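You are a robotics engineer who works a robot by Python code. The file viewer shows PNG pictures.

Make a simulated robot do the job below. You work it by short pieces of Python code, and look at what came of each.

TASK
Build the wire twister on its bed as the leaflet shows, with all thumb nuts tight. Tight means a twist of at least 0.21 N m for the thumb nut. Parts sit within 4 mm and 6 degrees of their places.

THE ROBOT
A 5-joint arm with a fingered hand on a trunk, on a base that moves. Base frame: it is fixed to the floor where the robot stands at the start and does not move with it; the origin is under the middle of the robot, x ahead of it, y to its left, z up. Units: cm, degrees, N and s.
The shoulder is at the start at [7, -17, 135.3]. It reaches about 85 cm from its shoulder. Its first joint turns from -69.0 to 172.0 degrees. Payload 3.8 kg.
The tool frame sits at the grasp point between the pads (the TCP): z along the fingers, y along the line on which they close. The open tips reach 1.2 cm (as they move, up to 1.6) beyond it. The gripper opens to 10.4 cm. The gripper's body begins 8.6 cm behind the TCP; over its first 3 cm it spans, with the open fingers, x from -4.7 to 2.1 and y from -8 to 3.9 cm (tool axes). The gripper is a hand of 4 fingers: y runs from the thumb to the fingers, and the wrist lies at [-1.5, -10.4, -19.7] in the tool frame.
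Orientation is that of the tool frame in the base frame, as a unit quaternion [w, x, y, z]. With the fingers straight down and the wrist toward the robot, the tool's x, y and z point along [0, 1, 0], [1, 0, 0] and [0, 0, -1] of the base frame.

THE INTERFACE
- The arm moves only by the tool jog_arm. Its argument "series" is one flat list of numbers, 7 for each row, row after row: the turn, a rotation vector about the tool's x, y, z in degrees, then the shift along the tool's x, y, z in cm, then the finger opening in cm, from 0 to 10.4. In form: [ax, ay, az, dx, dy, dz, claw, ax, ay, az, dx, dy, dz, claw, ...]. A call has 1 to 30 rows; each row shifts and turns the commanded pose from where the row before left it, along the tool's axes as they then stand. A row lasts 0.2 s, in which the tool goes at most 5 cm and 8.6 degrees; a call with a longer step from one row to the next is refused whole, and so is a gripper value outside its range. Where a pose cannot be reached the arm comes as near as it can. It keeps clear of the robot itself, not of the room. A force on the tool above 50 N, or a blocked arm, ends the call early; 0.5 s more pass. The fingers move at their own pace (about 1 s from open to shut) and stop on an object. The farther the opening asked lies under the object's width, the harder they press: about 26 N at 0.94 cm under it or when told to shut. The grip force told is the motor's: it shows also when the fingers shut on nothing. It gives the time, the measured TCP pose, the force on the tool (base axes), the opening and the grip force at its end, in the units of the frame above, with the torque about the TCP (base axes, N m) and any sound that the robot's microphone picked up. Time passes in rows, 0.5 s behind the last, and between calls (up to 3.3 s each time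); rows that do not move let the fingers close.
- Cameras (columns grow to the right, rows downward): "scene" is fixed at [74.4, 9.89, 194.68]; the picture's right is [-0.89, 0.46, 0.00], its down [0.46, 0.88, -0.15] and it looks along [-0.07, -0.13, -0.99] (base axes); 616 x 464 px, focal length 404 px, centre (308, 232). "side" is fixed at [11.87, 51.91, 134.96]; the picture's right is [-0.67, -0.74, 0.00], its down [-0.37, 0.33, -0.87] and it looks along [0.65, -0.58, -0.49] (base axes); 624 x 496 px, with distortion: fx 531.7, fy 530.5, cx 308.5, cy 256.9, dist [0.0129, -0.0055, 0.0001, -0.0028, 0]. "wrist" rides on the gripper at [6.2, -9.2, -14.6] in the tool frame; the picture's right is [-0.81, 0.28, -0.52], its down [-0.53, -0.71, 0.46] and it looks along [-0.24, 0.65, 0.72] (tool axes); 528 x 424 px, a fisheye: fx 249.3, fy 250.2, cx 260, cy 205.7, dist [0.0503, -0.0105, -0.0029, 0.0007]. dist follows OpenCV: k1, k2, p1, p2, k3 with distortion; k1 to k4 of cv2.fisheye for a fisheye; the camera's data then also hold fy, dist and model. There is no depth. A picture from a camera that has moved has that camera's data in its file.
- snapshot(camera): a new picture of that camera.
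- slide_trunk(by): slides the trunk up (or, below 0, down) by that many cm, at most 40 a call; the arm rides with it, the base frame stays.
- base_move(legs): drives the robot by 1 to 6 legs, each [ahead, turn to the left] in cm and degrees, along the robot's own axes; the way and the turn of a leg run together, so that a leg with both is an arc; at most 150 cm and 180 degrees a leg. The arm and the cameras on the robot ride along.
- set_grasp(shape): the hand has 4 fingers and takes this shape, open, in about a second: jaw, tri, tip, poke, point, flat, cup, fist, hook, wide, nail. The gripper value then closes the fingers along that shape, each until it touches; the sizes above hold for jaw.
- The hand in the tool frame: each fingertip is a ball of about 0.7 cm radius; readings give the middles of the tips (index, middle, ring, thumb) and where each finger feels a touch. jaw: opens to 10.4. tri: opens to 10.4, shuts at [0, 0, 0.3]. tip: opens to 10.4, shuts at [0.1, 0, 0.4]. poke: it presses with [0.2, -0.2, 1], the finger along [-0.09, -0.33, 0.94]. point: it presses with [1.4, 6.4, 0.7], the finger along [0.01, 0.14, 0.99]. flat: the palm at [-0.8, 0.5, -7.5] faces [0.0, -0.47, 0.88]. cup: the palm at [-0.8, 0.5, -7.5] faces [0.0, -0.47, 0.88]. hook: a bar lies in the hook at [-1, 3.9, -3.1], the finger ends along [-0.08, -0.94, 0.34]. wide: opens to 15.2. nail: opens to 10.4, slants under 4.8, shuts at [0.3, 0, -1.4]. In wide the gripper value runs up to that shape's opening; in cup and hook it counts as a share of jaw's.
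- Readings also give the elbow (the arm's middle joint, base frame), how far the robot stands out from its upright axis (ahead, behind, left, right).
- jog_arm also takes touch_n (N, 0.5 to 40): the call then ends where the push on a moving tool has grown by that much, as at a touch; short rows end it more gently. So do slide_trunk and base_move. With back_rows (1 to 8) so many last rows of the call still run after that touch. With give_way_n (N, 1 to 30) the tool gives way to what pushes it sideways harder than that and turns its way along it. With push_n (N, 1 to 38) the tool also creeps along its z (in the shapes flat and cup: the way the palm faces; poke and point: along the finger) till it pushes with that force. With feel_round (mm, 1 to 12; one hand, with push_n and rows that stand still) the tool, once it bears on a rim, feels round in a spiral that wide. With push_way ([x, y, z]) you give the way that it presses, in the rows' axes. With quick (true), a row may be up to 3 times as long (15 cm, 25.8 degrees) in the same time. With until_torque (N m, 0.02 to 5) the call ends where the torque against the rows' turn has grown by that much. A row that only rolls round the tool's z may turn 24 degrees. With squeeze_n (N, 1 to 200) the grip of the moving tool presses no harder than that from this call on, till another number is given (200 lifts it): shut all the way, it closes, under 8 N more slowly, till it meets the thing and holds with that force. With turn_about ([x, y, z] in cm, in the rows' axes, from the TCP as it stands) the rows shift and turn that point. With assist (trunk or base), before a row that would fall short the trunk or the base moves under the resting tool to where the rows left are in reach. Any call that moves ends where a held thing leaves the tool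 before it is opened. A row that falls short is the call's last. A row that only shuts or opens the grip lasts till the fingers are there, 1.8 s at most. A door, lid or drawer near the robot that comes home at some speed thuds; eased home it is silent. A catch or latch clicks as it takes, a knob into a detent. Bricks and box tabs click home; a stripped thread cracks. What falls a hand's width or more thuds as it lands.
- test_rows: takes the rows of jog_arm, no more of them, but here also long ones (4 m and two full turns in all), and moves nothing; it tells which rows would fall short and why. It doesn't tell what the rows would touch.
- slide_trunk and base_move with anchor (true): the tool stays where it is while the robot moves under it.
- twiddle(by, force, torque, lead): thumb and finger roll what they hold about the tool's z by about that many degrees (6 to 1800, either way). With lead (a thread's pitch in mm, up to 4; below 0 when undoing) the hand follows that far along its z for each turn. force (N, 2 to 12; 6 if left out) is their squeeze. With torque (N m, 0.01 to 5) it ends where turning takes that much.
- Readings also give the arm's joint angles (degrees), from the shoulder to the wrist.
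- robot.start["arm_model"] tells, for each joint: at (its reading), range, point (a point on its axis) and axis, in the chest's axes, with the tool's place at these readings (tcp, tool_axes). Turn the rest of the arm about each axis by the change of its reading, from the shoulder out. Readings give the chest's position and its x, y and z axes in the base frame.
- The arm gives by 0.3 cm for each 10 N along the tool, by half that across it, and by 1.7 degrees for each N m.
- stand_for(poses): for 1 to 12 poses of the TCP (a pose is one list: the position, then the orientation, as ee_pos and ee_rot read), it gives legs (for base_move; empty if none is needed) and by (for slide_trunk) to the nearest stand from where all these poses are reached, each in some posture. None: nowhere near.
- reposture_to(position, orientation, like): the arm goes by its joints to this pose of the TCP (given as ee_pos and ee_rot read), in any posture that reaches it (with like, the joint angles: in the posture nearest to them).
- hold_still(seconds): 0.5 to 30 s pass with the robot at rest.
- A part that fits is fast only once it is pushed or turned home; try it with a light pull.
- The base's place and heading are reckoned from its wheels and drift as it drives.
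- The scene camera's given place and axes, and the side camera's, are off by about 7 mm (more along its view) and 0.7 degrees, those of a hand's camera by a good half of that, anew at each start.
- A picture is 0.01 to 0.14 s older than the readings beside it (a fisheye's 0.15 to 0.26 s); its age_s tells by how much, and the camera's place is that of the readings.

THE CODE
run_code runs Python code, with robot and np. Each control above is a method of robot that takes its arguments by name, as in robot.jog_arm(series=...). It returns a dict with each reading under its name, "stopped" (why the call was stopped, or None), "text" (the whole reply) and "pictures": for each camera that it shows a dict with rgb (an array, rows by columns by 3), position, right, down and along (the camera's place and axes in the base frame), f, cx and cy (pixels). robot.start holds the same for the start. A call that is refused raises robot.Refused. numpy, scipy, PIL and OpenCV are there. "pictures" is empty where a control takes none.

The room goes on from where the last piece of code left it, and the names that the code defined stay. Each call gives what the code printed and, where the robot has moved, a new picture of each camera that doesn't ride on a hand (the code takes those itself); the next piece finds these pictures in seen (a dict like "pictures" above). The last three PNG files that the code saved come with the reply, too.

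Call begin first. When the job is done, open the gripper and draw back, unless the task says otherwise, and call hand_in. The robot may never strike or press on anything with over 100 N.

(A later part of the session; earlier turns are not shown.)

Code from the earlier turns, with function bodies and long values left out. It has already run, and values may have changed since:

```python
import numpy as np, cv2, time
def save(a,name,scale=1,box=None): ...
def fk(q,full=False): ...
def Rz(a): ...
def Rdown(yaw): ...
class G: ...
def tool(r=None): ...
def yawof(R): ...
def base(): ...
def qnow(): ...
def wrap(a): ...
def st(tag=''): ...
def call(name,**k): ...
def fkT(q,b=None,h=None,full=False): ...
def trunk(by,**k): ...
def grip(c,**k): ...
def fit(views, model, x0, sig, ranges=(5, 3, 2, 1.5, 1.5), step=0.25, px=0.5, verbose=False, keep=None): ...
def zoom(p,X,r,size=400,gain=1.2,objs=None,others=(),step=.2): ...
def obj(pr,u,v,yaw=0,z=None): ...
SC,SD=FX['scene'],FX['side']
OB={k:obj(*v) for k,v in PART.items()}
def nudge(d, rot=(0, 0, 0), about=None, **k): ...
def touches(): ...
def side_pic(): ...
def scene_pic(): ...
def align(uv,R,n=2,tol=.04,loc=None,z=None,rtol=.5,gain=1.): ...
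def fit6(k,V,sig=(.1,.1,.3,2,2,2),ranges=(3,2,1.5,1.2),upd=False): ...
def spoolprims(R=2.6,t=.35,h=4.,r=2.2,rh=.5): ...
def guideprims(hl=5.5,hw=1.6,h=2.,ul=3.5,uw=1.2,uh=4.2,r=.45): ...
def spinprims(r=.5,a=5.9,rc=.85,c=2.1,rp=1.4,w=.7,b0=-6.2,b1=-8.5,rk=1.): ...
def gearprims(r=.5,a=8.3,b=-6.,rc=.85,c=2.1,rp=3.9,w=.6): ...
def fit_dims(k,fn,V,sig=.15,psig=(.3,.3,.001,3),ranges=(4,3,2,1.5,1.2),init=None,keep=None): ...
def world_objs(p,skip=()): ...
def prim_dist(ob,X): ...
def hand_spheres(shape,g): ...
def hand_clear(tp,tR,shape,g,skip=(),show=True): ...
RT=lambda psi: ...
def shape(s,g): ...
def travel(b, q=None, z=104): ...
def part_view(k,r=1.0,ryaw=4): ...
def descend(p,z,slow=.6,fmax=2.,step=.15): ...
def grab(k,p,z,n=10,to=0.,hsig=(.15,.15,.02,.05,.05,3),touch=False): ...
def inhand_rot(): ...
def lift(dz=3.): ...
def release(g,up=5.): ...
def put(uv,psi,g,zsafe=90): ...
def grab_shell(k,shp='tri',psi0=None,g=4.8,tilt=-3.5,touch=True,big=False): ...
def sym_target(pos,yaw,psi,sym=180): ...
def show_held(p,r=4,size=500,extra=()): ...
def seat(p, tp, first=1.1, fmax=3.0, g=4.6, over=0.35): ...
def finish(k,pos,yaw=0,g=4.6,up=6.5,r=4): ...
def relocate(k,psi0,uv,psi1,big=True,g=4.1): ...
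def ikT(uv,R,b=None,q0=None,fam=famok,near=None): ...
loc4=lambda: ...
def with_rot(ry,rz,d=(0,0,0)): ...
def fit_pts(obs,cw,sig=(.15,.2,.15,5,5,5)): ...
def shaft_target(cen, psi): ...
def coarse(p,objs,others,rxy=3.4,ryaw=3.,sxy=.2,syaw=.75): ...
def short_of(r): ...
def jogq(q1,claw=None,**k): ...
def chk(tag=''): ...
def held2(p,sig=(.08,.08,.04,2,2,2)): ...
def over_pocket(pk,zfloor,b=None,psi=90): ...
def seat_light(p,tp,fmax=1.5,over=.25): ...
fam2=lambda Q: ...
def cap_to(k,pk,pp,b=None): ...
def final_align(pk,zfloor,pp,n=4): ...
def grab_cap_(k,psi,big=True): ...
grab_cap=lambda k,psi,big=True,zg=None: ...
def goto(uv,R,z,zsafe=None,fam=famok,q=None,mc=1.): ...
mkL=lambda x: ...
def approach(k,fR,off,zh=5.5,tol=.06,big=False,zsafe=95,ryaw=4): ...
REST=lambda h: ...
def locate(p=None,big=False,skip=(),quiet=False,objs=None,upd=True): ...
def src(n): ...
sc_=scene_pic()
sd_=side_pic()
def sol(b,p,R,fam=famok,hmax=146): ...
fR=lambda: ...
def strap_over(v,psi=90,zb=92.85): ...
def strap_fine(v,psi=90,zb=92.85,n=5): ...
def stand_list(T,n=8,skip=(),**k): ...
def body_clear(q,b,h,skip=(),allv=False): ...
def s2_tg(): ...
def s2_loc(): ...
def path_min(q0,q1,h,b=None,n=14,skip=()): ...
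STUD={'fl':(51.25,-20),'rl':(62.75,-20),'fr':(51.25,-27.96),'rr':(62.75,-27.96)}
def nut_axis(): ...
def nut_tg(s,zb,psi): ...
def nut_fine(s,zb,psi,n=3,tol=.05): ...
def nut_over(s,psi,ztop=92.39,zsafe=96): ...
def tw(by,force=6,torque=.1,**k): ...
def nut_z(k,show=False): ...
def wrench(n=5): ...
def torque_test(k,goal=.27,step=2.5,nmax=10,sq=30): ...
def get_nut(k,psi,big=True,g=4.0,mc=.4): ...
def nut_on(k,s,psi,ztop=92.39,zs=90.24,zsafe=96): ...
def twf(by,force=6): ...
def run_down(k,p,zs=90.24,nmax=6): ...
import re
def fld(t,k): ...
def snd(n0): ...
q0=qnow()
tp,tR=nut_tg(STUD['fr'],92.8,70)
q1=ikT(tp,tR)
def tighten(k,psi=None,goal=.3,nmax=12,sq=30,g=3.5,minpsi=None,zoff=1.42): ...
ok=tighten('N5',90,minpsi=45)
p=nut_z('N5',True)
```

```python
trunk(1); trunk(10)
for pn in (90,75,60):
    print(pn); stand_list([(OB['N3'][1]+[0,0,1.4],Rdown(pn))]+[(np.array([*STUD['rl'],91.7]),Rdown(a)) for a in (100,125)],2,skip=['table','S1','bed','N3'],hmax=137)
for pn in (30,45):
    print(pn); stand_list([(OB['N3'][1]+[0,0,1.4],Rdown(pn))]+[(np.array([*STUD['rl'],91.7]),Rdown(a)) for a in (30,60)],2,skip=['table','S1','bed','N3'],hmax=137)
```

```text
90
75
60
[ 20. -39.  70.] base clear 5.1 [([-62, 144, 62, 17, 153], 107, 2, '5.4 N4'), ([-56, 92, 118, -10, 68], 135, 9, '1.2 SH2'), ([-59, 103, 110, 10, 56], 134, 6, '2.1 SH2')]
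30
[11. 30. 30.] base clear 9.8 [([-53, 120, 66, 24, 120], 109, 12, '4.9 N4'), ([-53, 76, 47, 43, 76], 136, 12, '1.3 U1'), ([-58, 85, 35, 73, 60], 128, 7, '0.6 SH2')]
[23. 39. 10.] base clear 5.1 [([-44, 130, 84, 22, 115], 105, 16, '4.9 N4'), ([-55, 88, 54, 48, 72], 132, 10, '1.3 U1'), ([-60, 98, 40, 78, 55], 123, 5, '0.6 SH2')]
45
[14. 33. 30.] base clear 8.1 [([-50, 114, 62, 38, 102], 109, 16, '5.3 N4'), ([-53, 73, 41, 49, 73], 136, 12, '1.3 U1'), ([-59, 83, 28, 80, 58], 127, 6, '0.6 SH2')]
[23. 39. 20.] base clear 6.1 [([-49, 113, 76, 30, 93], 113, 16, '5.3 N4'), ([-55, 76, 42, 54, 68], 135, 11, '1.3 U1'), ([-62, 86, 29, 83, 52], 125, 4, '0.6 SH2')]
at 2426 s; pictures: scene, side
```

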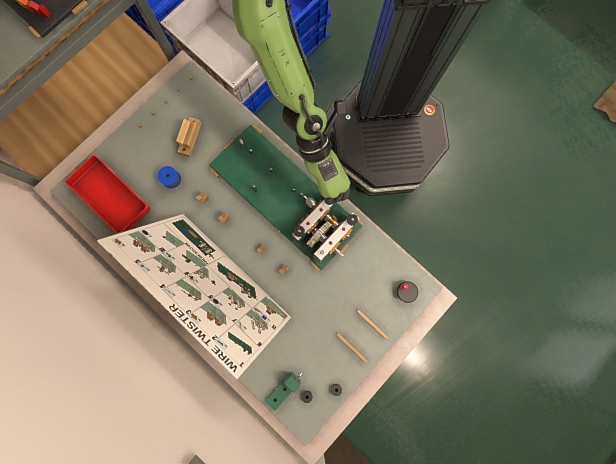

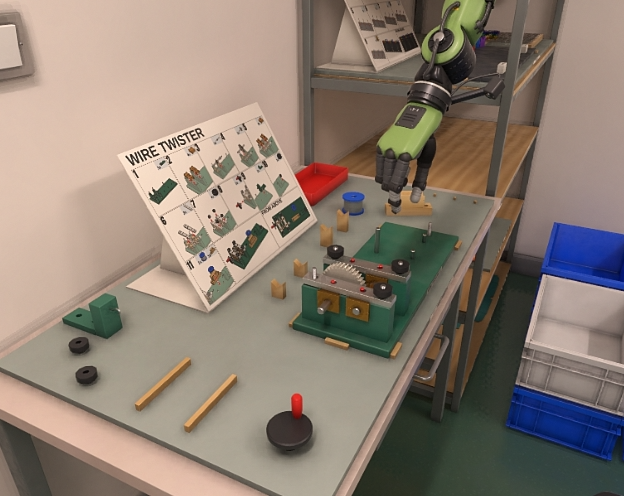

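```python
for b in [(12,-20,60),(3,-35.6,60),(1,-39,60)]:
    print(b,[ (None if s[0] is None else (s[0].round().tolist(),int(s[1]),int(s[2]))) for s in [sol(b,OB['N3'][1]+[0,0,1.4],Rdown(70))]+[sol(b,[*STUD['rl'],91.7],Rdown(a)) for a in (100,115,130)]])
travel((12,-19,60),z=104); p=locate(big=True); st()
q0=qnow(); q1=ikT(OB['N3'][1],Rdown(70)); print(q1,path_min(q0,q1,G.r['chest position'][2]))
```

```text
(12, -20, 60) [([-48.0, 134.0, 60.0, 38.0, 126.0], 98, 13), ([-62.0, 84.0, 94.0, 19.0, 50.0], 140, 3), ([-66.0, 91.0, 91.0, 29.0, 43.0], 139, 0), None]
(3, -35.6, 60) [None, ([-51.0, 110.0, 90.0, 25.0, 78.0], 128, 14), ([-52.0, 114.0, 84.0, 39.0, 69.0], 125, 13), ([-54.0, 119.0, 79.0, 52.0, 60.0], 123, 12)]
(1, -39, 60) [None, ([-48.0, 116.0, 86.0, 29.0, 84.0], 123, 17), ([-48.0, 119.0, 80.0, 45.0, 76.0], 120, 17), ([-48.0, 124.0, 73.0, 60.0, 67.0], 116, 17)]
  drove to [ 11.8 -19.2  59.8]
  loc d [-0.23 -0.08 -0.14  0.01  0.06  0.41] sd [0.03 0.04 0.04] inl 0.93 n 428
 p [ 65.26   0.53 103.98] yaw 85.5 tilt [0.2 0.1] base [ 11.7 -19.6  60.2] h 139.9 q [-49 113 109  -3  93] F [ 0.   0.1 -0.5] M [-0.01  0.02 -0.01] gap 3.54 grip 0.0 {'mean force': [0.1, -0.25, 0.08]}
[-47.94 132.68  59.49  38.55 125.09] (14.30576219612999, 'wall')
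at 2430 s; pictures: scene, side
```

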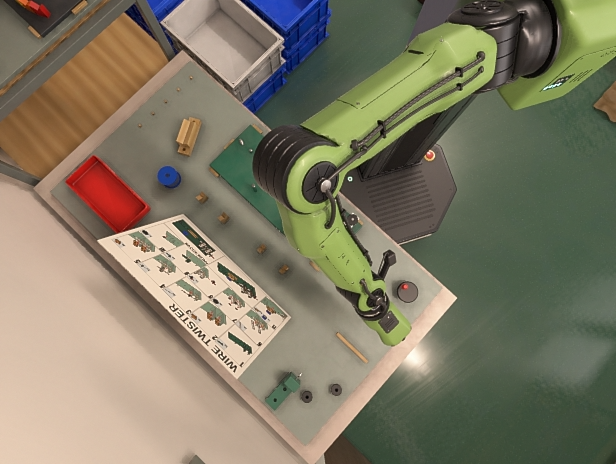

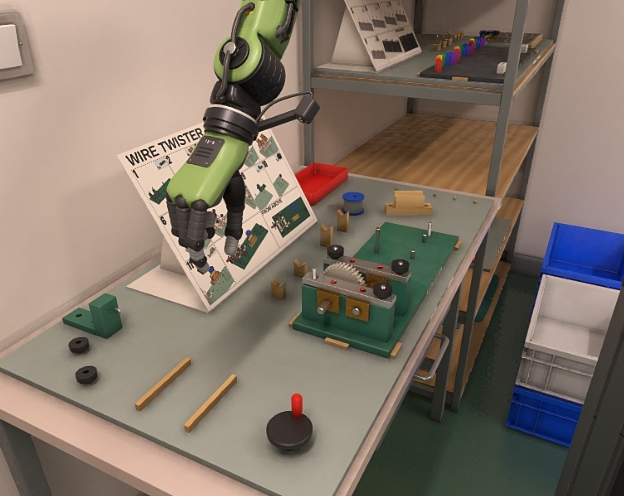

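```python
s=sol(base(),OB['N3'][1]+[0,0,1.4],Rdown(60)); print(s, body_clear(s[0],base(),s[1],['table','N3'],True), fkT(s[0],base(),s[1],True)[2].round())
assert body_clear(s[0],base(),s[1],['table','N3'])[0]>3
p=get_nut('N3',60); show_held(p,3.5,500)
```

```text
(array([-53.1 , 132.31,  66.04,  23.81, 132.45]), np.float64(105.22325152343751), np.float64(12.895968569212783)) [('N4', 4.8), ('T', 6.5), ('R1', 8.1), ('leaf', 8.5)] [[ 24. -19. 105.]
 [ 30. -22. 105.]
 [ 62. -17. 117.]
 [ 82.  -3. 103.]
 [ 84.   0.  98.]]
  loc d [-0.05 -0.01 -0.1   0.    0.09 -0.22] sd [0.02 0.03 0.06] inl 0.91 n 317
  align (0.12 0.08) rot [-0.03 -0.34  0.08] z 96.00 inl 0.91
  found N3 [85.88  7.04 81.45] yaw -0.0 inl 0.98 n 68
  align (0.16 0.04) (-0.02 -0.02) rot [-0.17  0.34  0.03] z 87.92 inl 0.88
  clear [('N4', 4.78), ('T', 6.47), ('R1', 7.96)]
  lower 0.15:-0.0 0.30:-0.0 0.45:0.1 0.60:0.0 f [-0.1 -0.1  0. ] z 82.88
  closed gap 2.12 grip 8.4 F [-0.1  0.   0.3] {'touch': [[0.07, 1.32, 0.43], None, None, [0.08, -1.54, 0.34]]} [[0.13, 1.7, 0.36], [-0.83, -0.32, -5.81], [-2.47, -0.41, -6.67], [-0.01, -1.94, 0.3]]
  held d [ 0.04 -0.12  0.   -0.   -0.    0.  ] sd [0.01 0.02 0.02 0.05 0.05 0.01] inl 0.83 n 40
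  in hand [ 0.03 -0.19  1.41] [-0.   0.4 30.2]
  lifted, load [-0.1  0.  -0.1] gap 2.11 {'touch': [[0.06, 1.26, 0.34], None, None, [0.1, -1.44, 0.24]]}
  held d [-0.    0.02 -0.   -0.96 -0.15  0.  ] sd [0.03 0.04 0.03 1.48 1.23 0.01] inl 0.77 n 48
[ 0.03 -0.17  1.41] [ 0.7 -0.2 30.2]
at 2459 s; pictures: scene, side, a.png
```

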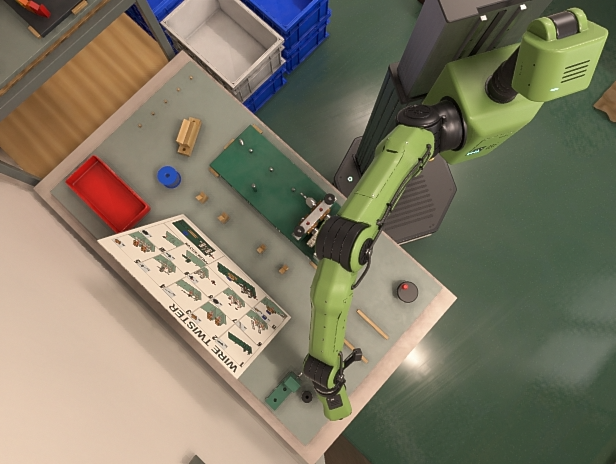

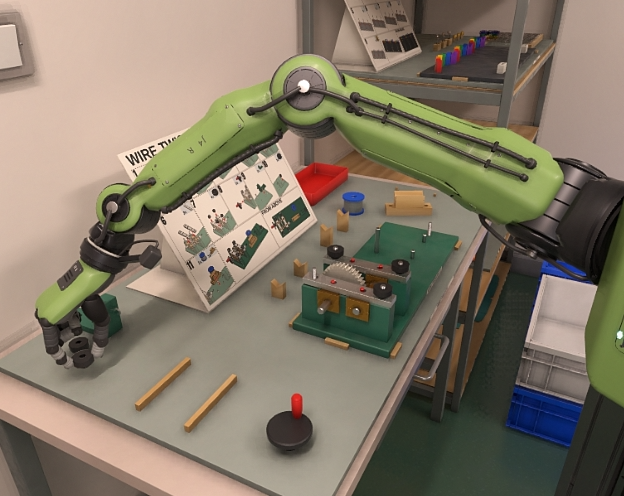

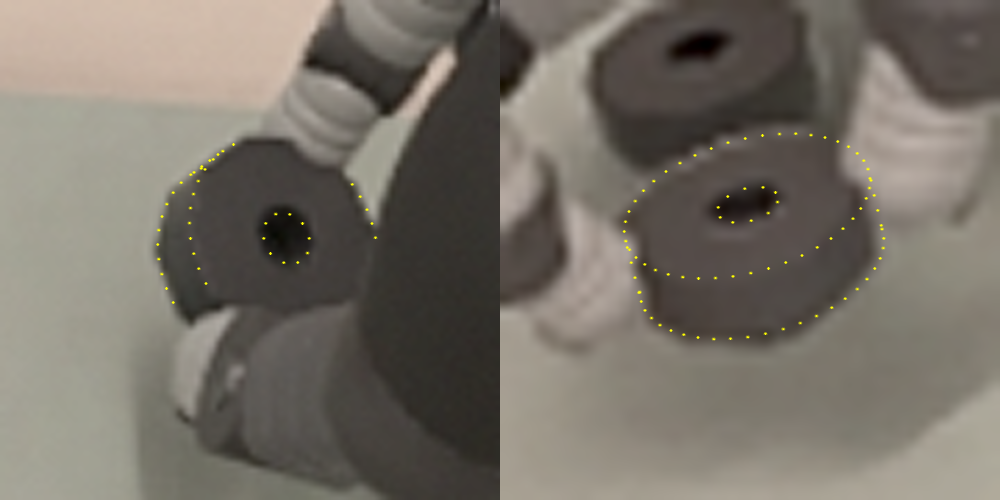

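```python
trunk(14); qr=np.array([-50,115,84,39,70.]); pq,Rq=fkT(qr); print(pq,yawof(Rq),np.degrees(Rq[:2,2]))
q1=ikT((70,2),Rdown(100)); print(q1); print(goto((70,2),Rdown(100),104,zsafe=99,q=q1,mc=3))
travel((2,-37,60),z=103); p=locate(big=True); st()
p=nut_on('N3',(62.75,-19.97),116,zsafe=98)
```

```text
[71.91 -2.22 89.5 ] 115.30534271906969 [0.79 1.21]
[-46.94 118.33  93.86  22.2   87.17]
(15.157598162561603, 'wall')
  drove to [  2.  -36.6  59.9]
  loc d [ 0.17  0.12  0.   -0.18  0.06  0.1 ] sd [0.02 0.02 0.02] inl 0.81 n 775
 p [ 60.52 -15.24 104.03] yaw 100.2 tilt [-0.2  0. ] base [  2.4 -36.7  60. ] h 135.4 q [-47 118  94  22  87] F [-0.7  0.4 -0.4] M [-0.01  0.   -0.01] gap 2.15 grip 7.9 {'mean force': [0.13, -0.17, -0.09], 'touch': [[-0.11, 1.29, 0.37], None, None, [-0.06, -1.49, 0.26]]}
(4.667628860863259, 'bed')
  loc d [ 0.04  0.04 -0.03 -0.12  0.12  0.09] sd [0.01 0.01 0.02] inl 0.74 n 747
  align (-0.01 0.05) rot [0.23 0.21 0.25] z 97.89 inl 0.76
  held d [-0.07  0.01 -0.01 -0.04  0.18 -0.  ] sd [0.03 0.04 0.04 1.3  1.04 0.01] inl 0.87 n 40
  nut off [ 0.07 -0.  ] z 92.79 tilt [ 0.5 -0.3] hp [-0.04 -0.16  1.4 ] 2.15
  align (-0.06 0.00) (-0.03 -0.05) (0.02 0.03) rot [-0.16 -0.22 -0.21] z 94.18 inl 0.78
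  held d [-0.05  0.01 -0.01 -0.18 -0.59  0.  ] sd [0.03 0.04 0.03 1.26 1.07 0.01] inl 0.81 n 39
  nut off [0.01 0.  ] z 92.77 tilt [ 0.4 -1.1] hp [-0.09 -0.14  1.39] 2.16
  lower 1.20:0.1 1.32:0.1 1.44:-0.4 1.56:0.1 1.68:-1.3 1.80:1.4 1.92:3.2 f [ 0.7 -1.3  3.2] z 92.34
  held d [-0.01 -0.01  0.01 -1.12 -1.13  0.  ] sd [0.03 0.04 0.04 1.44 1.14 0.01] inl 0.85 n 47
  nut at [ 62.76 -19.96  90.97] above seat 0.73 [-0.12 -2.59] {'touch': [[-0.02, 1.23, 0.37], None, None, [0.05, -1.61, 0.23]]}
at 2500 s; pictures: scene, side, a.png
```

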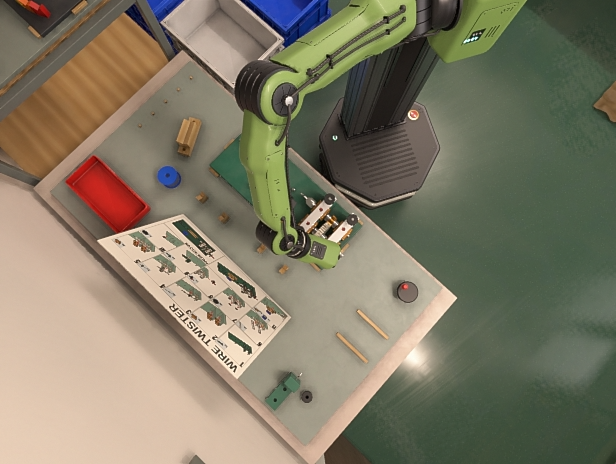

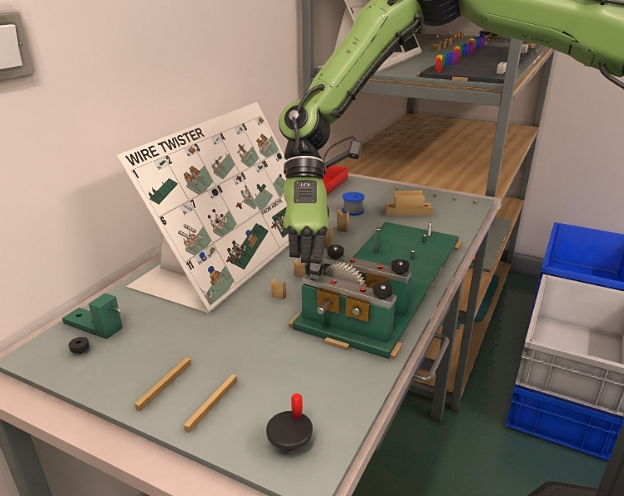

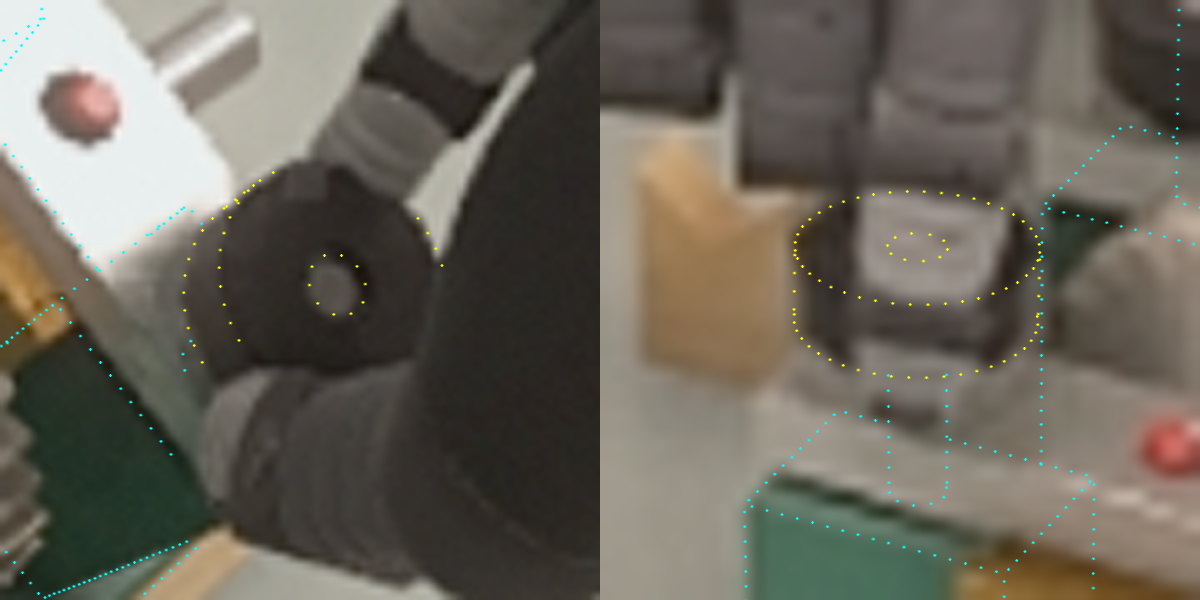

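```python
n0=len(G.log); p=run_down('N3',p)
for i in range(3):
    r=twf(150,7.5); p=nut_z('N3',True); m=re.search(r'about ([\d.]+) N m',r['stopped'] or '')
    if m and float(m.group(1))>.2: break
print(snd(n0))
```

```text
tw {'fingers rolled': 362.0, 'strokes': 10} M [0.0, 0.01, 0.01] F [-0.3, -0.5, -0.4] gap 2.9 yaw 116 t 2520.7
  fit6 N3 [-0.   -0.   -0.24  0.04 -0.13  0.  ] sd [0.02 0.02 0.03 0.44 0.45 0.01] inl 0.78 n 54
   N3 [ 62.76 -19.97  90.73] tool [ 62.63 -19.86  92.24]
  tw {'fingers rolled': 359.0, 'strokes': 11} M [0.01, 0.03, -0.03] F [0.6, -0.3, -0.6] gap 2.62 yaw 116 t 2546.5
  fit6 N3 [ 0.    0.01 -0.16 -0.03 -0.08 -0.  ] sd [0.02 0.02 0.04 0.45 0.46 0.01] inl 0.73 n 48
   N3 [ 62.76 -19.96  90.57] tool [ 62.63 -19.85  92.06]
  tw {'stopped': 'it turns too hard, or the strokes slip, at about 0.10 N m', 'fingers rolled': 70.0, 'strokes': 2} M [0.05, -0.03, 0.01] F [0.9, -0.4, -0.2] gap 2.86 yaw 116 t 2554.9
  fit6 N3 [ 0.    0.   -0.06  0.15 -0.11  0.  ] sd [0.02 0.02 0.03 0.45 0.45 0.01] inl 0.79 n 55
   N3 [ 62.76 -19.96  90.51] tool [ 62.61 -19.82  91.94]
  tw {'fingers rolled': 151.0, 'strokes': 6} M [-0.01, 0.03, 0.0] F [-0.1, -0.1, -0.8] gap 2.73 yaw 116 t 2570.5
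  fit6 N3 [-0.    0.   -0.04  0.05 -0.14 -0.  ] sd [0.02 0.02 0.03 0.45 0.45 0.01] inl 0.82 n 52
   N3 [ 62.76 -19.95  90.47] tool [ 62.61 -19.82  91.93]
  tw {'stopped': 'it turns too hard, or the strokes slip, at about 0.14 N m', 'fingers rolled': 129.0, 'strokes': 4} M [-0.01, -0.04, -0.01] F [0.5, -0.3, -0.3] gap 2.85 yaw 116 t 2582.1
  fit6 N3 [-0.01 -0.   -0.08  0.16 -0.13  0.  ] sd [0.02 0.02 0.03 0.45 0.45 0.01] inl 0.76 n 50
   N3 [ 62.75 -19.96  90.4 ] tool [ 62.62 -19.83  91.92]
  tw {'stopped': 'it turns too hard, or the strokes slip, at about 0.20 N m', 'fingers rolled': 61.0, 'strokes': 2} M [0.01, -0.02, 0.04] F [-0.2, 0.6, -0.4] gap 3.67 yaw 116 t 2589.8
  fit6 N3 [ 0.01 -0.   -0.    0.12  0.    0.  ] sd [0.02 0.02 0.03 0.44 0.45 0.01] inl 0.75 n 55
   N3 [ 62.76 -19.96  90.4 ] tool [ 62.61 -19.82  91.92]
[]
at 2590 s; pictures: scene, side, a.png
```

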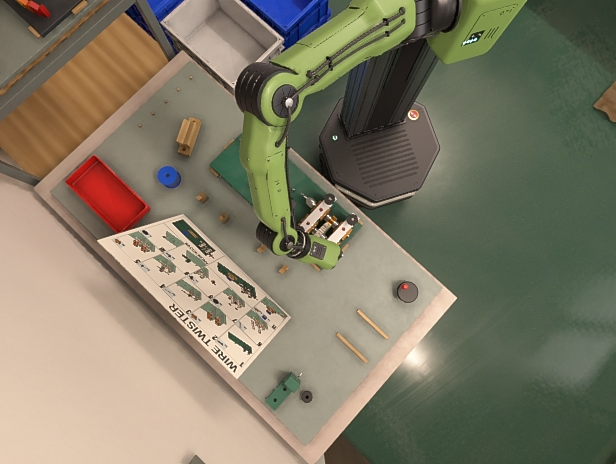

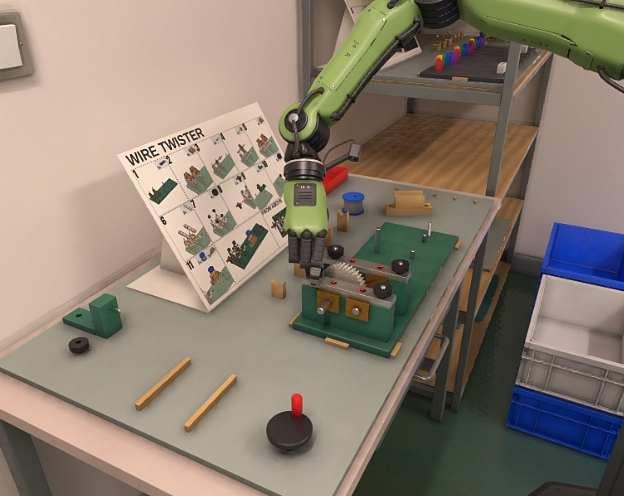

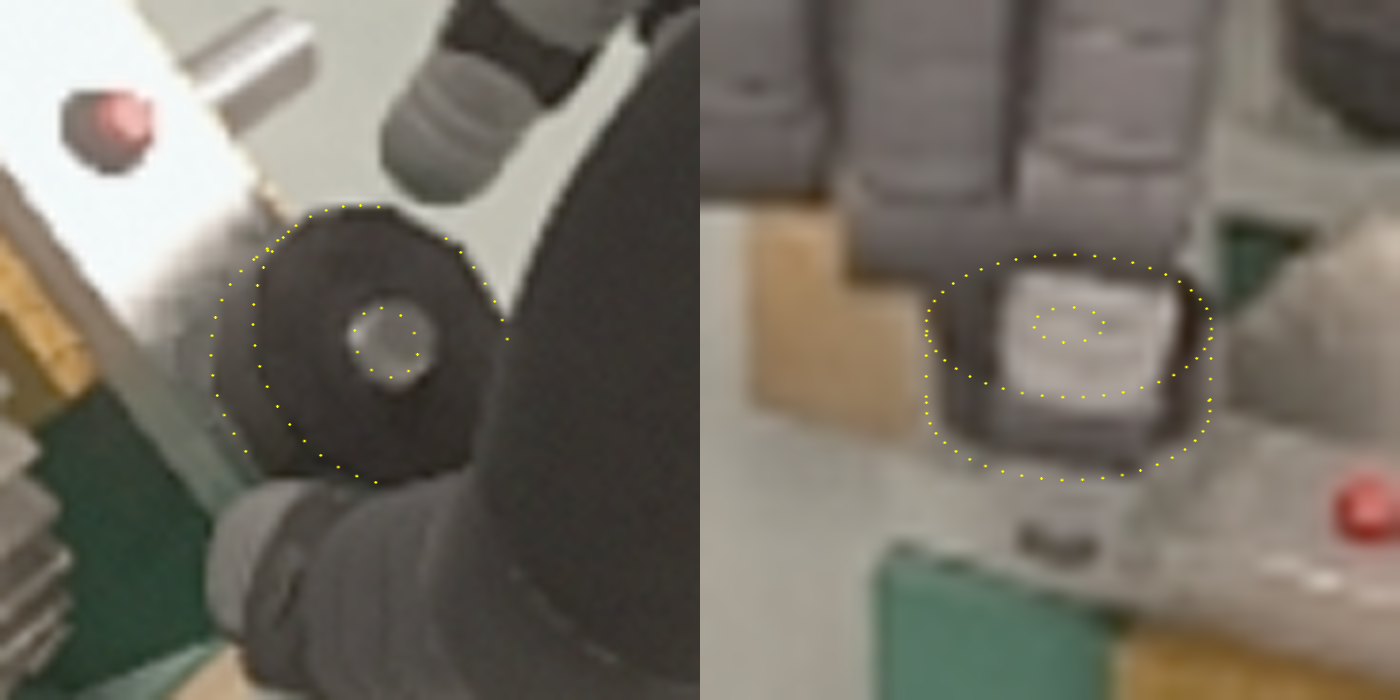

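```python
OB['N3']=obj(OB['N3'][0],62.76,-19.96,0,90.35)
ok=tighten('N3',135,minpsi=98); print(ok); p=nut_z('N3',True)
```

```text
align (0.02 -0.08) (-0.03 0.03) rot [ 0.28 -0.06 -0.16] z 91.83 inl 0.75
  free None
  turn:Mz 0:-0.02 4:0.05[1] 10:0.14[4] 13:0.18[5] 16:0.20[2] 19:0.23[2] 21:0.27[2] 24:0.32[3] (0.348) F [ 0.3  1.9 -0.4] {'touch': [[0.01, 1.47, 0.39], None, None, [0.05, -1.4, 0.25]]} gap 2.08
  open M [ 0.01 -0.01 -0.01] {} sounds []
True
  fit6 N3 [ 0.   -0.    0.04  0.12 -0.04 -0.  ] sd [0.02 0.02 0.03 0.44 0.45 0.01] inl 0.80 n 59
   N3 [ 62.76 -19.96  90.39] tool [ 62.77 -20.01  91.81]
at 2626 s; pictures: scene, side, a.png
```

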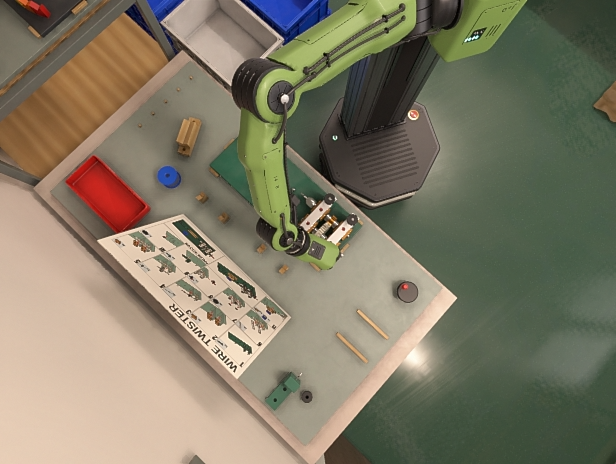

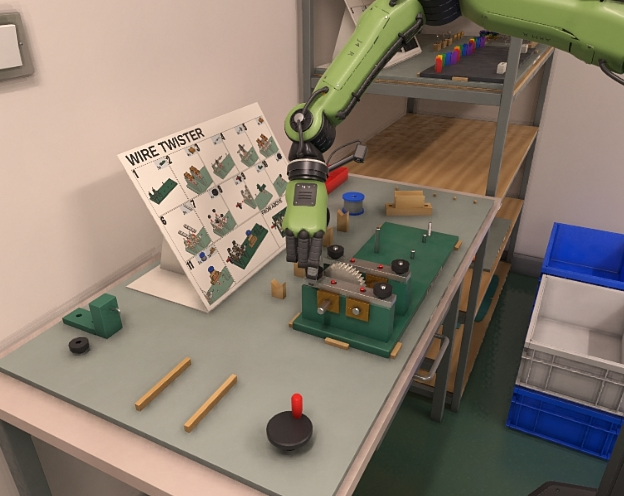

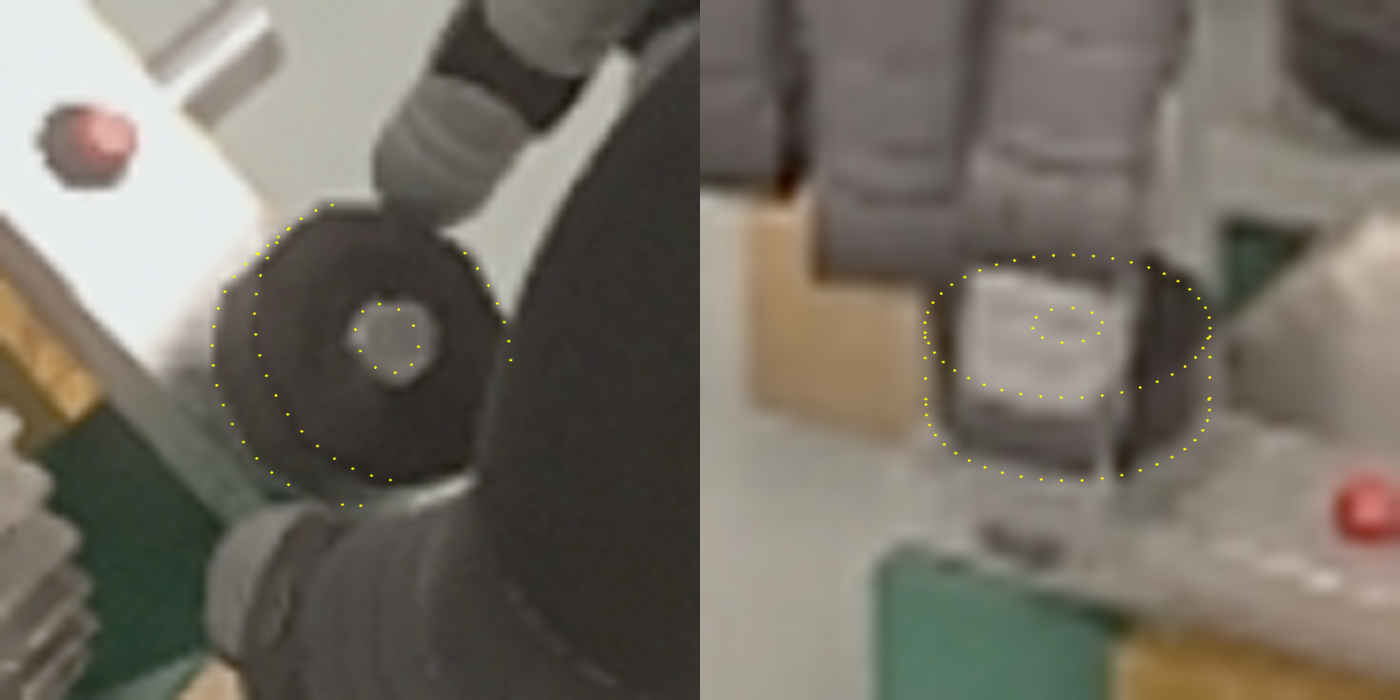

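```python
ok=tighten('N3',136,goal=.42,nmax=14,minpsi=98); print(ok); p=nut_z('N3',True)
```

```text
align (-0.04 0.13) (0.05 -0.04) rot [-0.05 -0.27  0.12] z 91.81 inl 0.75
  free None
  turn:Mz 0:0.07 5:0.08[3] 10:0.14[3] 13:0.18[1] 16:0.20[2] 19:0.27[2] 21:0.24[1] 24:0.30[2] 26:0.35[2] 28:0.41[3] (0.402) F [1.8 2.  2.2] {'touch': [[0.19, 1.29, 0.45], None, None, [0.05, -1.55, 0.29]]} gap 2.07
  open M [ 0.01 -0.02 -0.01] {} sounds []
True
  fit6 N3 [ 0.01 -0.01 -0.01  0.22 -0.    0.  ] sd [0.02 0.02 0.03 0.45 0.45 0.01] inl 0.77 n 60
   N3 [ 62.77 -19.97  90.38] tool [ 62.71 -19.98  91.89]
at 2668 s; pictures: scene, side, a.png
```

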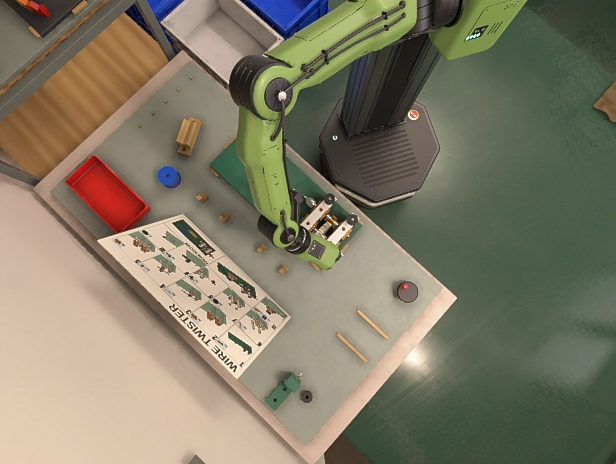

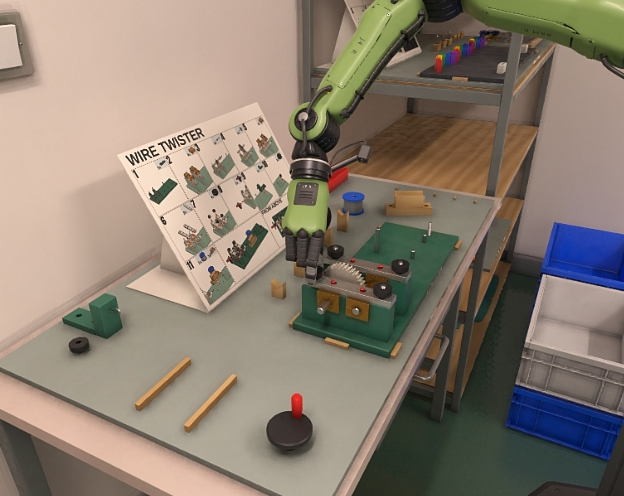

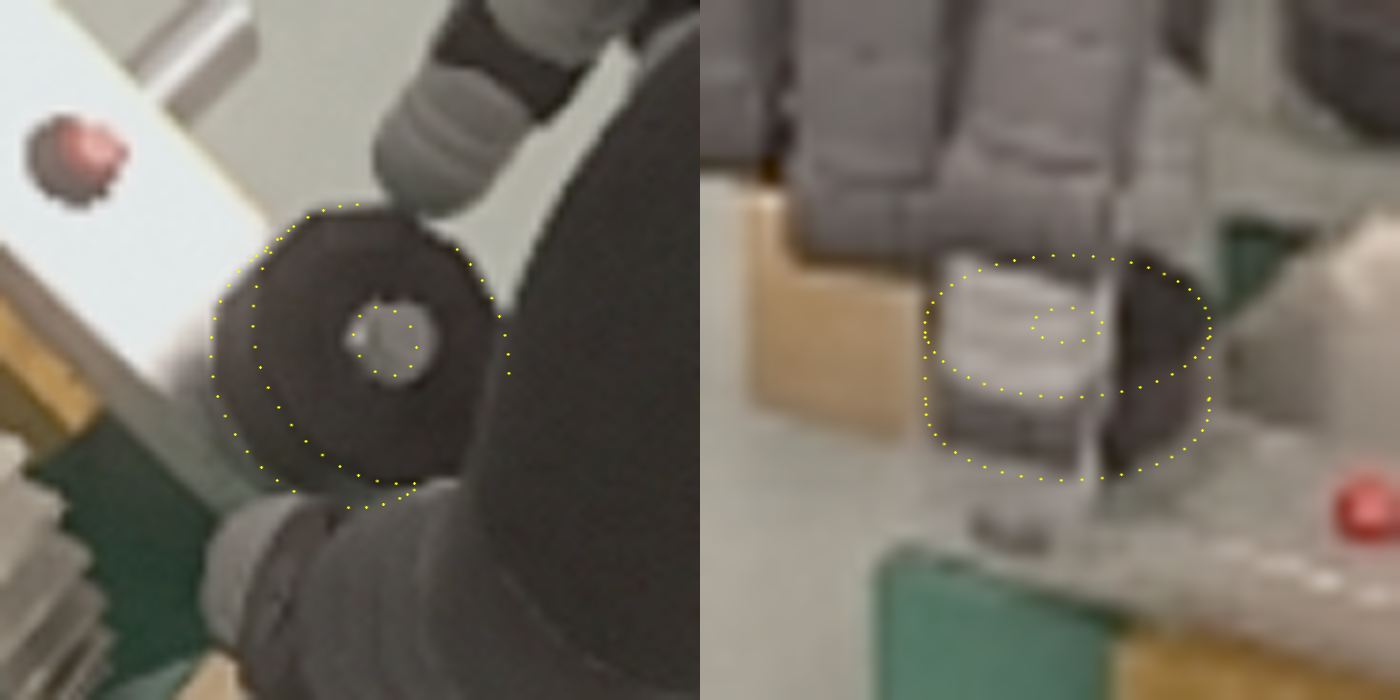

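```python
trunk(1); trunk(7)
def recheck(k,psi,minpsi,goal=.33,zs=90.3):
    s=OB[k][1]; OB[k]=obj(OB[k][0],s[0],s[1],0,zs); grip(3.9); R=Rdown(psi); print(goto(s,R,97,zsafe=98.5,mc=2)); p=locate(big=True,quiet=True); p=align(s,R,3,tol=.07)
    hand_clear(s+[0,0,1.42],R,'tip',3.9,[k]); trunk(zs+1.42-p['tool'][0][2],touch_n=3); chk()
    ok=tighten(k,None,goal=goal,nmax=14,minpsi=minpsi); print(ok); p=nut_z(k,True); trunk(1); trunk(6); return ok
for k,psi in (('N2',95),('N1',74)): print(k,[sol(base(),OB[k][1]+[0,0,1.4],Rdown(a)) for a in (psi,psi-35)])
recheck('N2',100,62)
```

```text
N2 [(array([-51.99, 106.65, 113.39,  -2.33,  78.65]), np.float64(130.63826067239185), np.float64(14.005721115444857)), (array([-53.03, 108.45, 126.11, -36.18, 108.54]), np.float64(129.68147356301685), np.float64(12.969083431014468))]
N1 [(array([-53.18,  94.4 ,  93.37,   4.96,  83.27]), np.float64(135.0181068428254), np.float64(12.819013681420216)), (array([-56.73,  98.18, 105.74, -28.39, 115.52]), np.float64(135.1619056709504), np.float64(9.267086560460697))]
(4.104558618415163, 'bed')
  align (-0.24 -0.03) (-0.04 0.03) rot [ 0.   -0.04 -0.23] z 96.86 inl 0.84
  clear [('S1', 0.99), ('bed', 1.49), ('U3', 1.58)]
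  align (-0.07 0.04) (-0.03 0.02) rot [-0.05  0.04 -0.03] z 91.78 inl 0.82
  free None
  turn:Mz 0:0.02 5:0.10[3] 10:0.27[6] 12:0.31[6] 15:0.23[8] 18:0.10[15] F [14.2 -5.7 -0. ] {'touch': [[0.4, 0.87, 0.2], None, None, [0.54, -1.25, 0.16]]} gap 1.86
  open M [-0.01  0.01  0.  ] {} sounds []
False
  fit6 N2 [-0.01 -0.01 -0.07  0.16 -0.07  0.  ] sd [0.02 0.02 0.03 0.42 0.43 0.01] inl 0.82 n 83
   N2 [ 51.26 -19.9   90.23] tool [ 52.29 -20.02  91.7 ]
at 2706 s; pictures: scene, side, a.png
```

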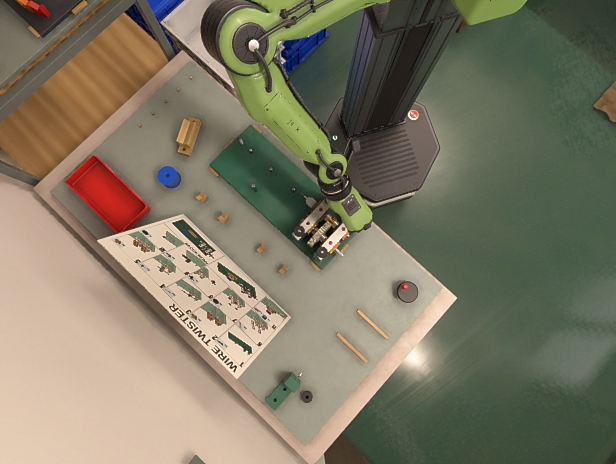

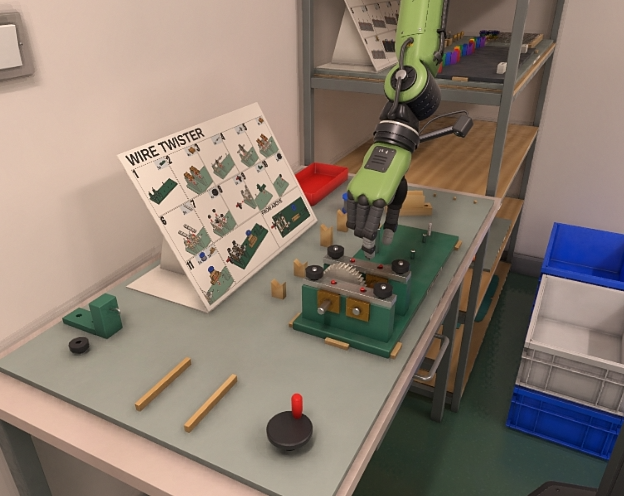

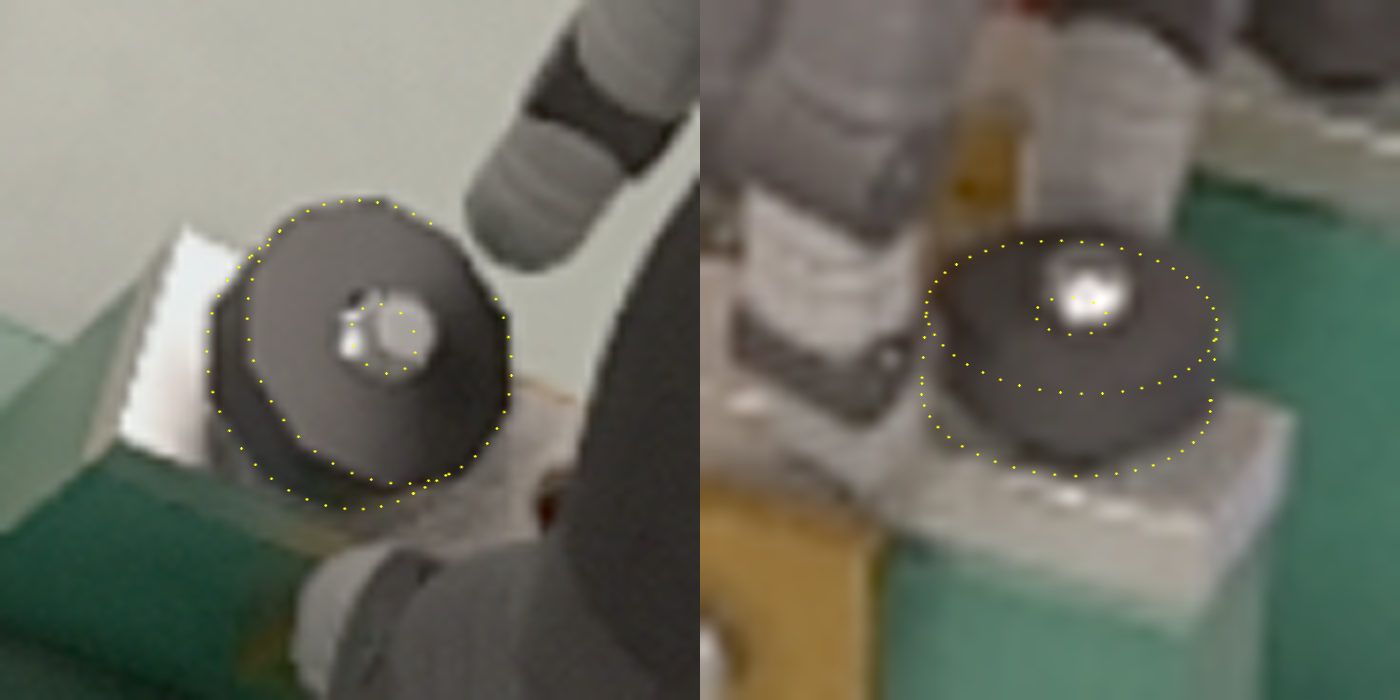

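```python
def tighten(k,psi=None,goal=.3,nmax=12,sq=30,g=3.5,minpsi=None,zoff=1.42):
    n0=len(G.log); grip(g); s=OB[k][1]; loc=lambda:locate(quiet=True,skip=[k])
    if psi is not None:
        a=wrap(psi-yawof(tool()[1])); n=int(abs(a)/6)+1
        for i in range(n): nudge([0,0,0],(0,0,a/n))
    R=Rdown(yawof(tool()[1])); p=align(s[:2],R,3,tol=.06,z=s[2]+zoff,loc=loc); print('  free',touches().get('touch')); P0=tool()[0]
    F0,M0=wrench(6); G.claw=0.; call('jog_arm',series=[0]*7,squeeze_n=sq); F,M=wrench(1); y0=yawof(tool()[1]); m=(M-M0)[2]; log=['0:%.2f'%m]; ok=False
    for i in range(nmax):
        f=F-F0; tp,tR=tool(); ft=tR.T@f; d=tR@np.where(np.abs(ft)>1.5,ft*[0,.015,.025],0).clip(-.12,.12)+tR[:,0]*np.clip(.7*(P0-tp)@tR[:,0],-.12,.12)
        nudge(d,(0,0,-(5 if m<.1 else 3.5 if m<.2 else 2.5))); F,M=wrench(2); m=(M-M0)[2]; log.append('%.0f:%.2f[%.0f]'%(wrap(y0-yawof(tool()[1])),m,np.linalg.norm(F-F0)))
        if m>goal-.02:
            F,M=wrench(4); m=(M-M0)[2]; log.append('(%.3f)'%m)
            if m>goal-.02: ok=True; break
        if np.linalg.norm(F-F0)>8 or (minpsi is not None and yawof(tool()[1])<minpsi): break
    print('  turn:Mz',' '.join(log),'F',(F-F0).round(1),touches(),'gap',G.r['finger_gap']); grip(g); F,M=wrench(4); print('  open M',(M-M0).round(3),touches(),'sounds',snd(n0)); return ok
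MOUNT=['bed','L1','L2','L3','L4','U1','U2','U3','U4','S1','S2','N1','N2','N3','N5']
def bed_shift(V):
    c=np.array([57,-40,82.]); 
    mk=lambda x:[(OB[k][0],c+Rz(x[2])@(OB[k][1]-c)+[x[0],x[1],0],Rz(x[2])@OB[k][2]) for k in ('bed',)]
    return fit(V,lambda x:[(p,mk(x),[OB[k] for k in MOUNT[1:]+['SH1','SH2']]) for p in V],np.zeros(3),[.3,.3,1],ranges=(2,1.5,1.2),step=.35)
print(bed_shift([side_pic()])); print(bed_shift([scene_pic()])); print(bed_shift([sd_]),bed_shift([sc_]))
recheck('N1',74,36)
```

```text
(array([-0.  ,  0.01,  0.  ]), array([0.01, 0.02, 0.04]), 0.825861885992971, 427.19554088505487)
(array([ 0.02,  0.06, -0.  ]), array([0.01, 0.02, 0.06]), 0.9633036766893416, 399.2861796019163)
(array([-0.  ,  0.01,  0.  ]), array([0.01, 0.02, 0.04]), 0.825861885992971, 427.19554088505487) (array([ 0.02,  0.06, -0.  ]), array([0.01, 0.02, 0.06]), 0.9633036766893416, 399.2861796019163)
(4.066374245207965, 'bed')
  align (-0.03 -0.36) (0.02 0.06) rot [ 0.36  0.07 -0.02] z 97.09 inl 0.79
  clear [('SH2', 0.94), ('S2', 0.97), ('bed', 1.57)]
  align (-0.01 0.03) rot [ 0.36  0.05 -0.06] z 91.70 inl 0.74
  free None
  turn:Mz 0:0.02 5:0.13[1] 8:0.30[2] 11:0.17[11] F [ 7.4 -7.1  3.4] {'touch': [[0.11, 1.31, 0.3], None, None, [0.23, -1.37, 0.18]]} gap 2.09
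  open M [ 0.02  0.   -0.02] {} sounds []
False
  fit6 N1 [-0.01  0.    0.08  0.1  -0.04 -0.  ] sd [0.02 0.02 0.04 0.44 0.43 0.01] inl 0.89 n 81
   N1 [ 62.81 -27.96  90.38] tool [ 63.34 -28.31  91.63]
at 2737 s; pictures: scene, side, a.png
```

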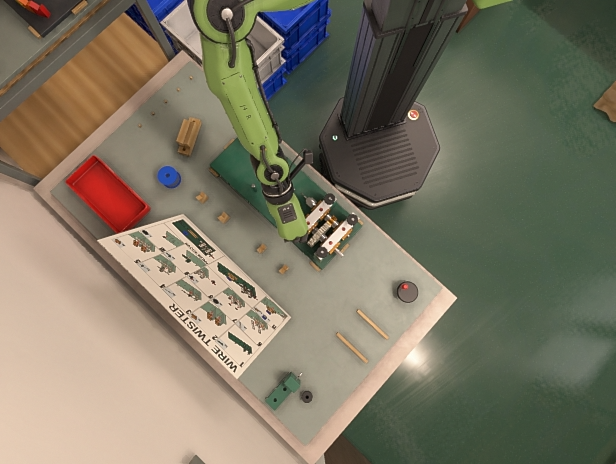

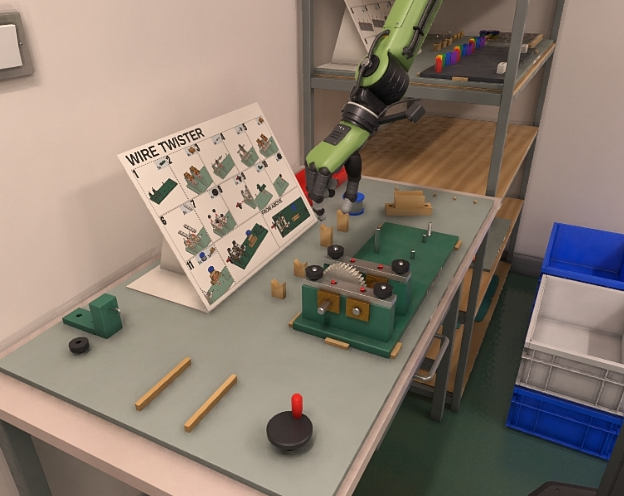

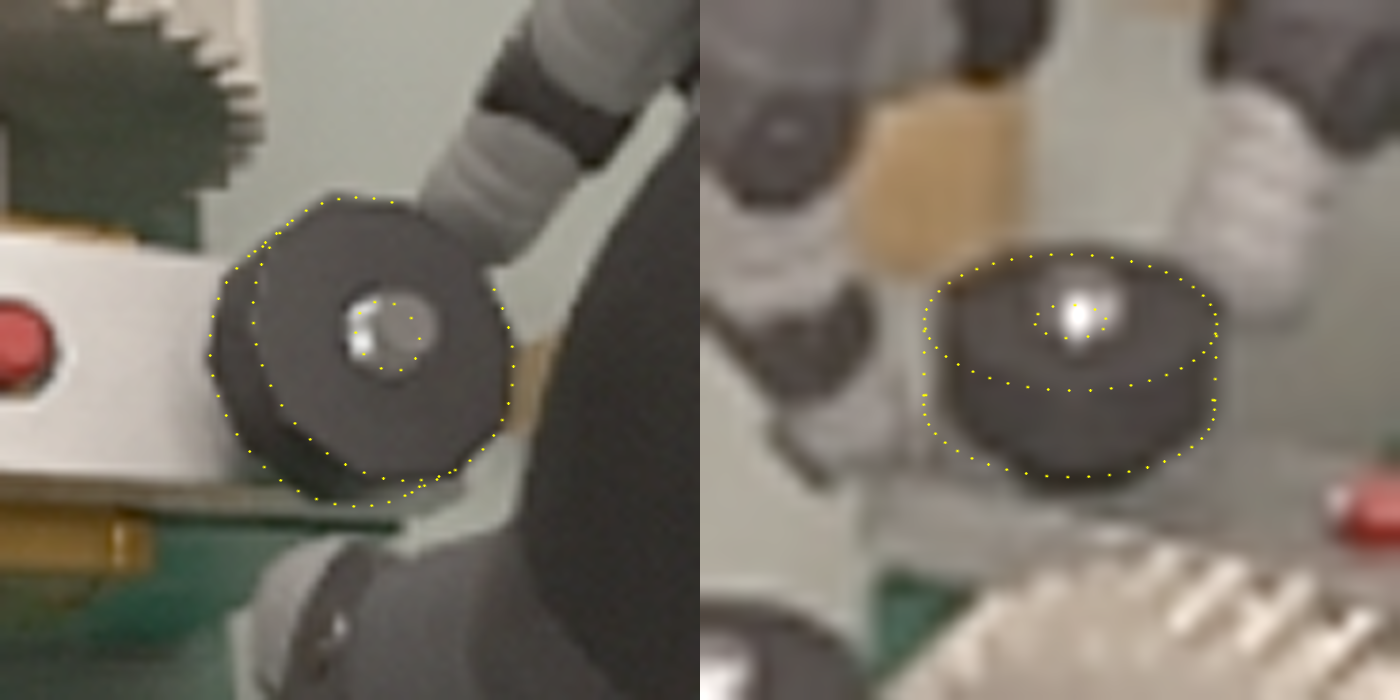

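```python
print(SD.keys(),SC.keys())
for D_ in (SD,SC,sd_,sc_): D_.pop('fl',None)
d=side_pic(); s=scene_pic()
print('now',bed_shift([d])[0],bed_shift([s])[0],'before straps',bed_shift([sd_])[0],bed_shift([sc_])[0])
p=locate()
for k in ('S1','S2'): fit6(k,[p,d,s],(.1,.1,.2,1,1,1))
for k in ('N2','N3','N5','N1'): print(OB[k][1],end=''); fit6(k,[p,d,s],(.1,.1,.2,.5,.5,.01))
save(zoom(d,np.array([57,-24,89.]),11,1100,gain=1.5),'a.png')
```

```text
dict_keys(['position', 'right', 'down', 'along', 'f', 'cx', 'cy', 'fy', 'dist', 'model', 'age_s', 'rgb', 'fl']) dict_keys(['position', 'right', 'down', 'along', 'f', 'cx', 'cy', 'age_s', 'rgb', 'fl'])
now [-0.03  0.    0.08] [0.01 0.02 0.18] before straps [0.02 0.02 0.03] [-0.01  0.05 -0.06]
  loc d [-0.16 -0.03 -0.07  0.07  0.07 -0.04] sd [0.01 0.01 0.02] inl 0.79 n 843
  fit6 S1 [-0.1  -0.24  0.19  0.36  0.02  0.12] sd [0.02 0.01 0.01 0.5  0.18 0.12] inl 0.91 n 383
  fit6 S2 [ 0.04 -0.03  0.2  -1.41 -0.03 -0.08] sd [0.02 0.01 0.02 0.53 0.23 0.09] inl 0.86 n 332
[ 51.26 -19.9   90.23]  fit6 N2 [-0.04 -0.08  0.18 -0.02 -0.03 -0.  ] sd [0.02 0.02 0.03 0.45 0.47 0.01] inl 0.93 n 127
[ 62.77 -19.97  90.38]  fit6 N3 [-0.02 -0.05  0.13 -0.11 -0.01 -0.  ] sd [0.02 0.02 0.02 0.46 0.47 0.01] inl 0.91 n 122
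[ 51.18 -27.95  90.42]  fit6 N5 [ 0.03 -0.04  0.08 -0.08 -0.03 -0.  ] sd [0.02 0.02 0.03 0.46 0.47 0.01] inl 0.86 n 123
[ 62.81 -27.96  90.38]  fit6 N1 [-0.04 -0.03  0.1  -0.02  0.01 -0.  ] sd [0.02 0.02 0.03 0.46 0.47 0.01] inl 0.89 n 111
at 2737 s; pictures: scene, side, a.png
```

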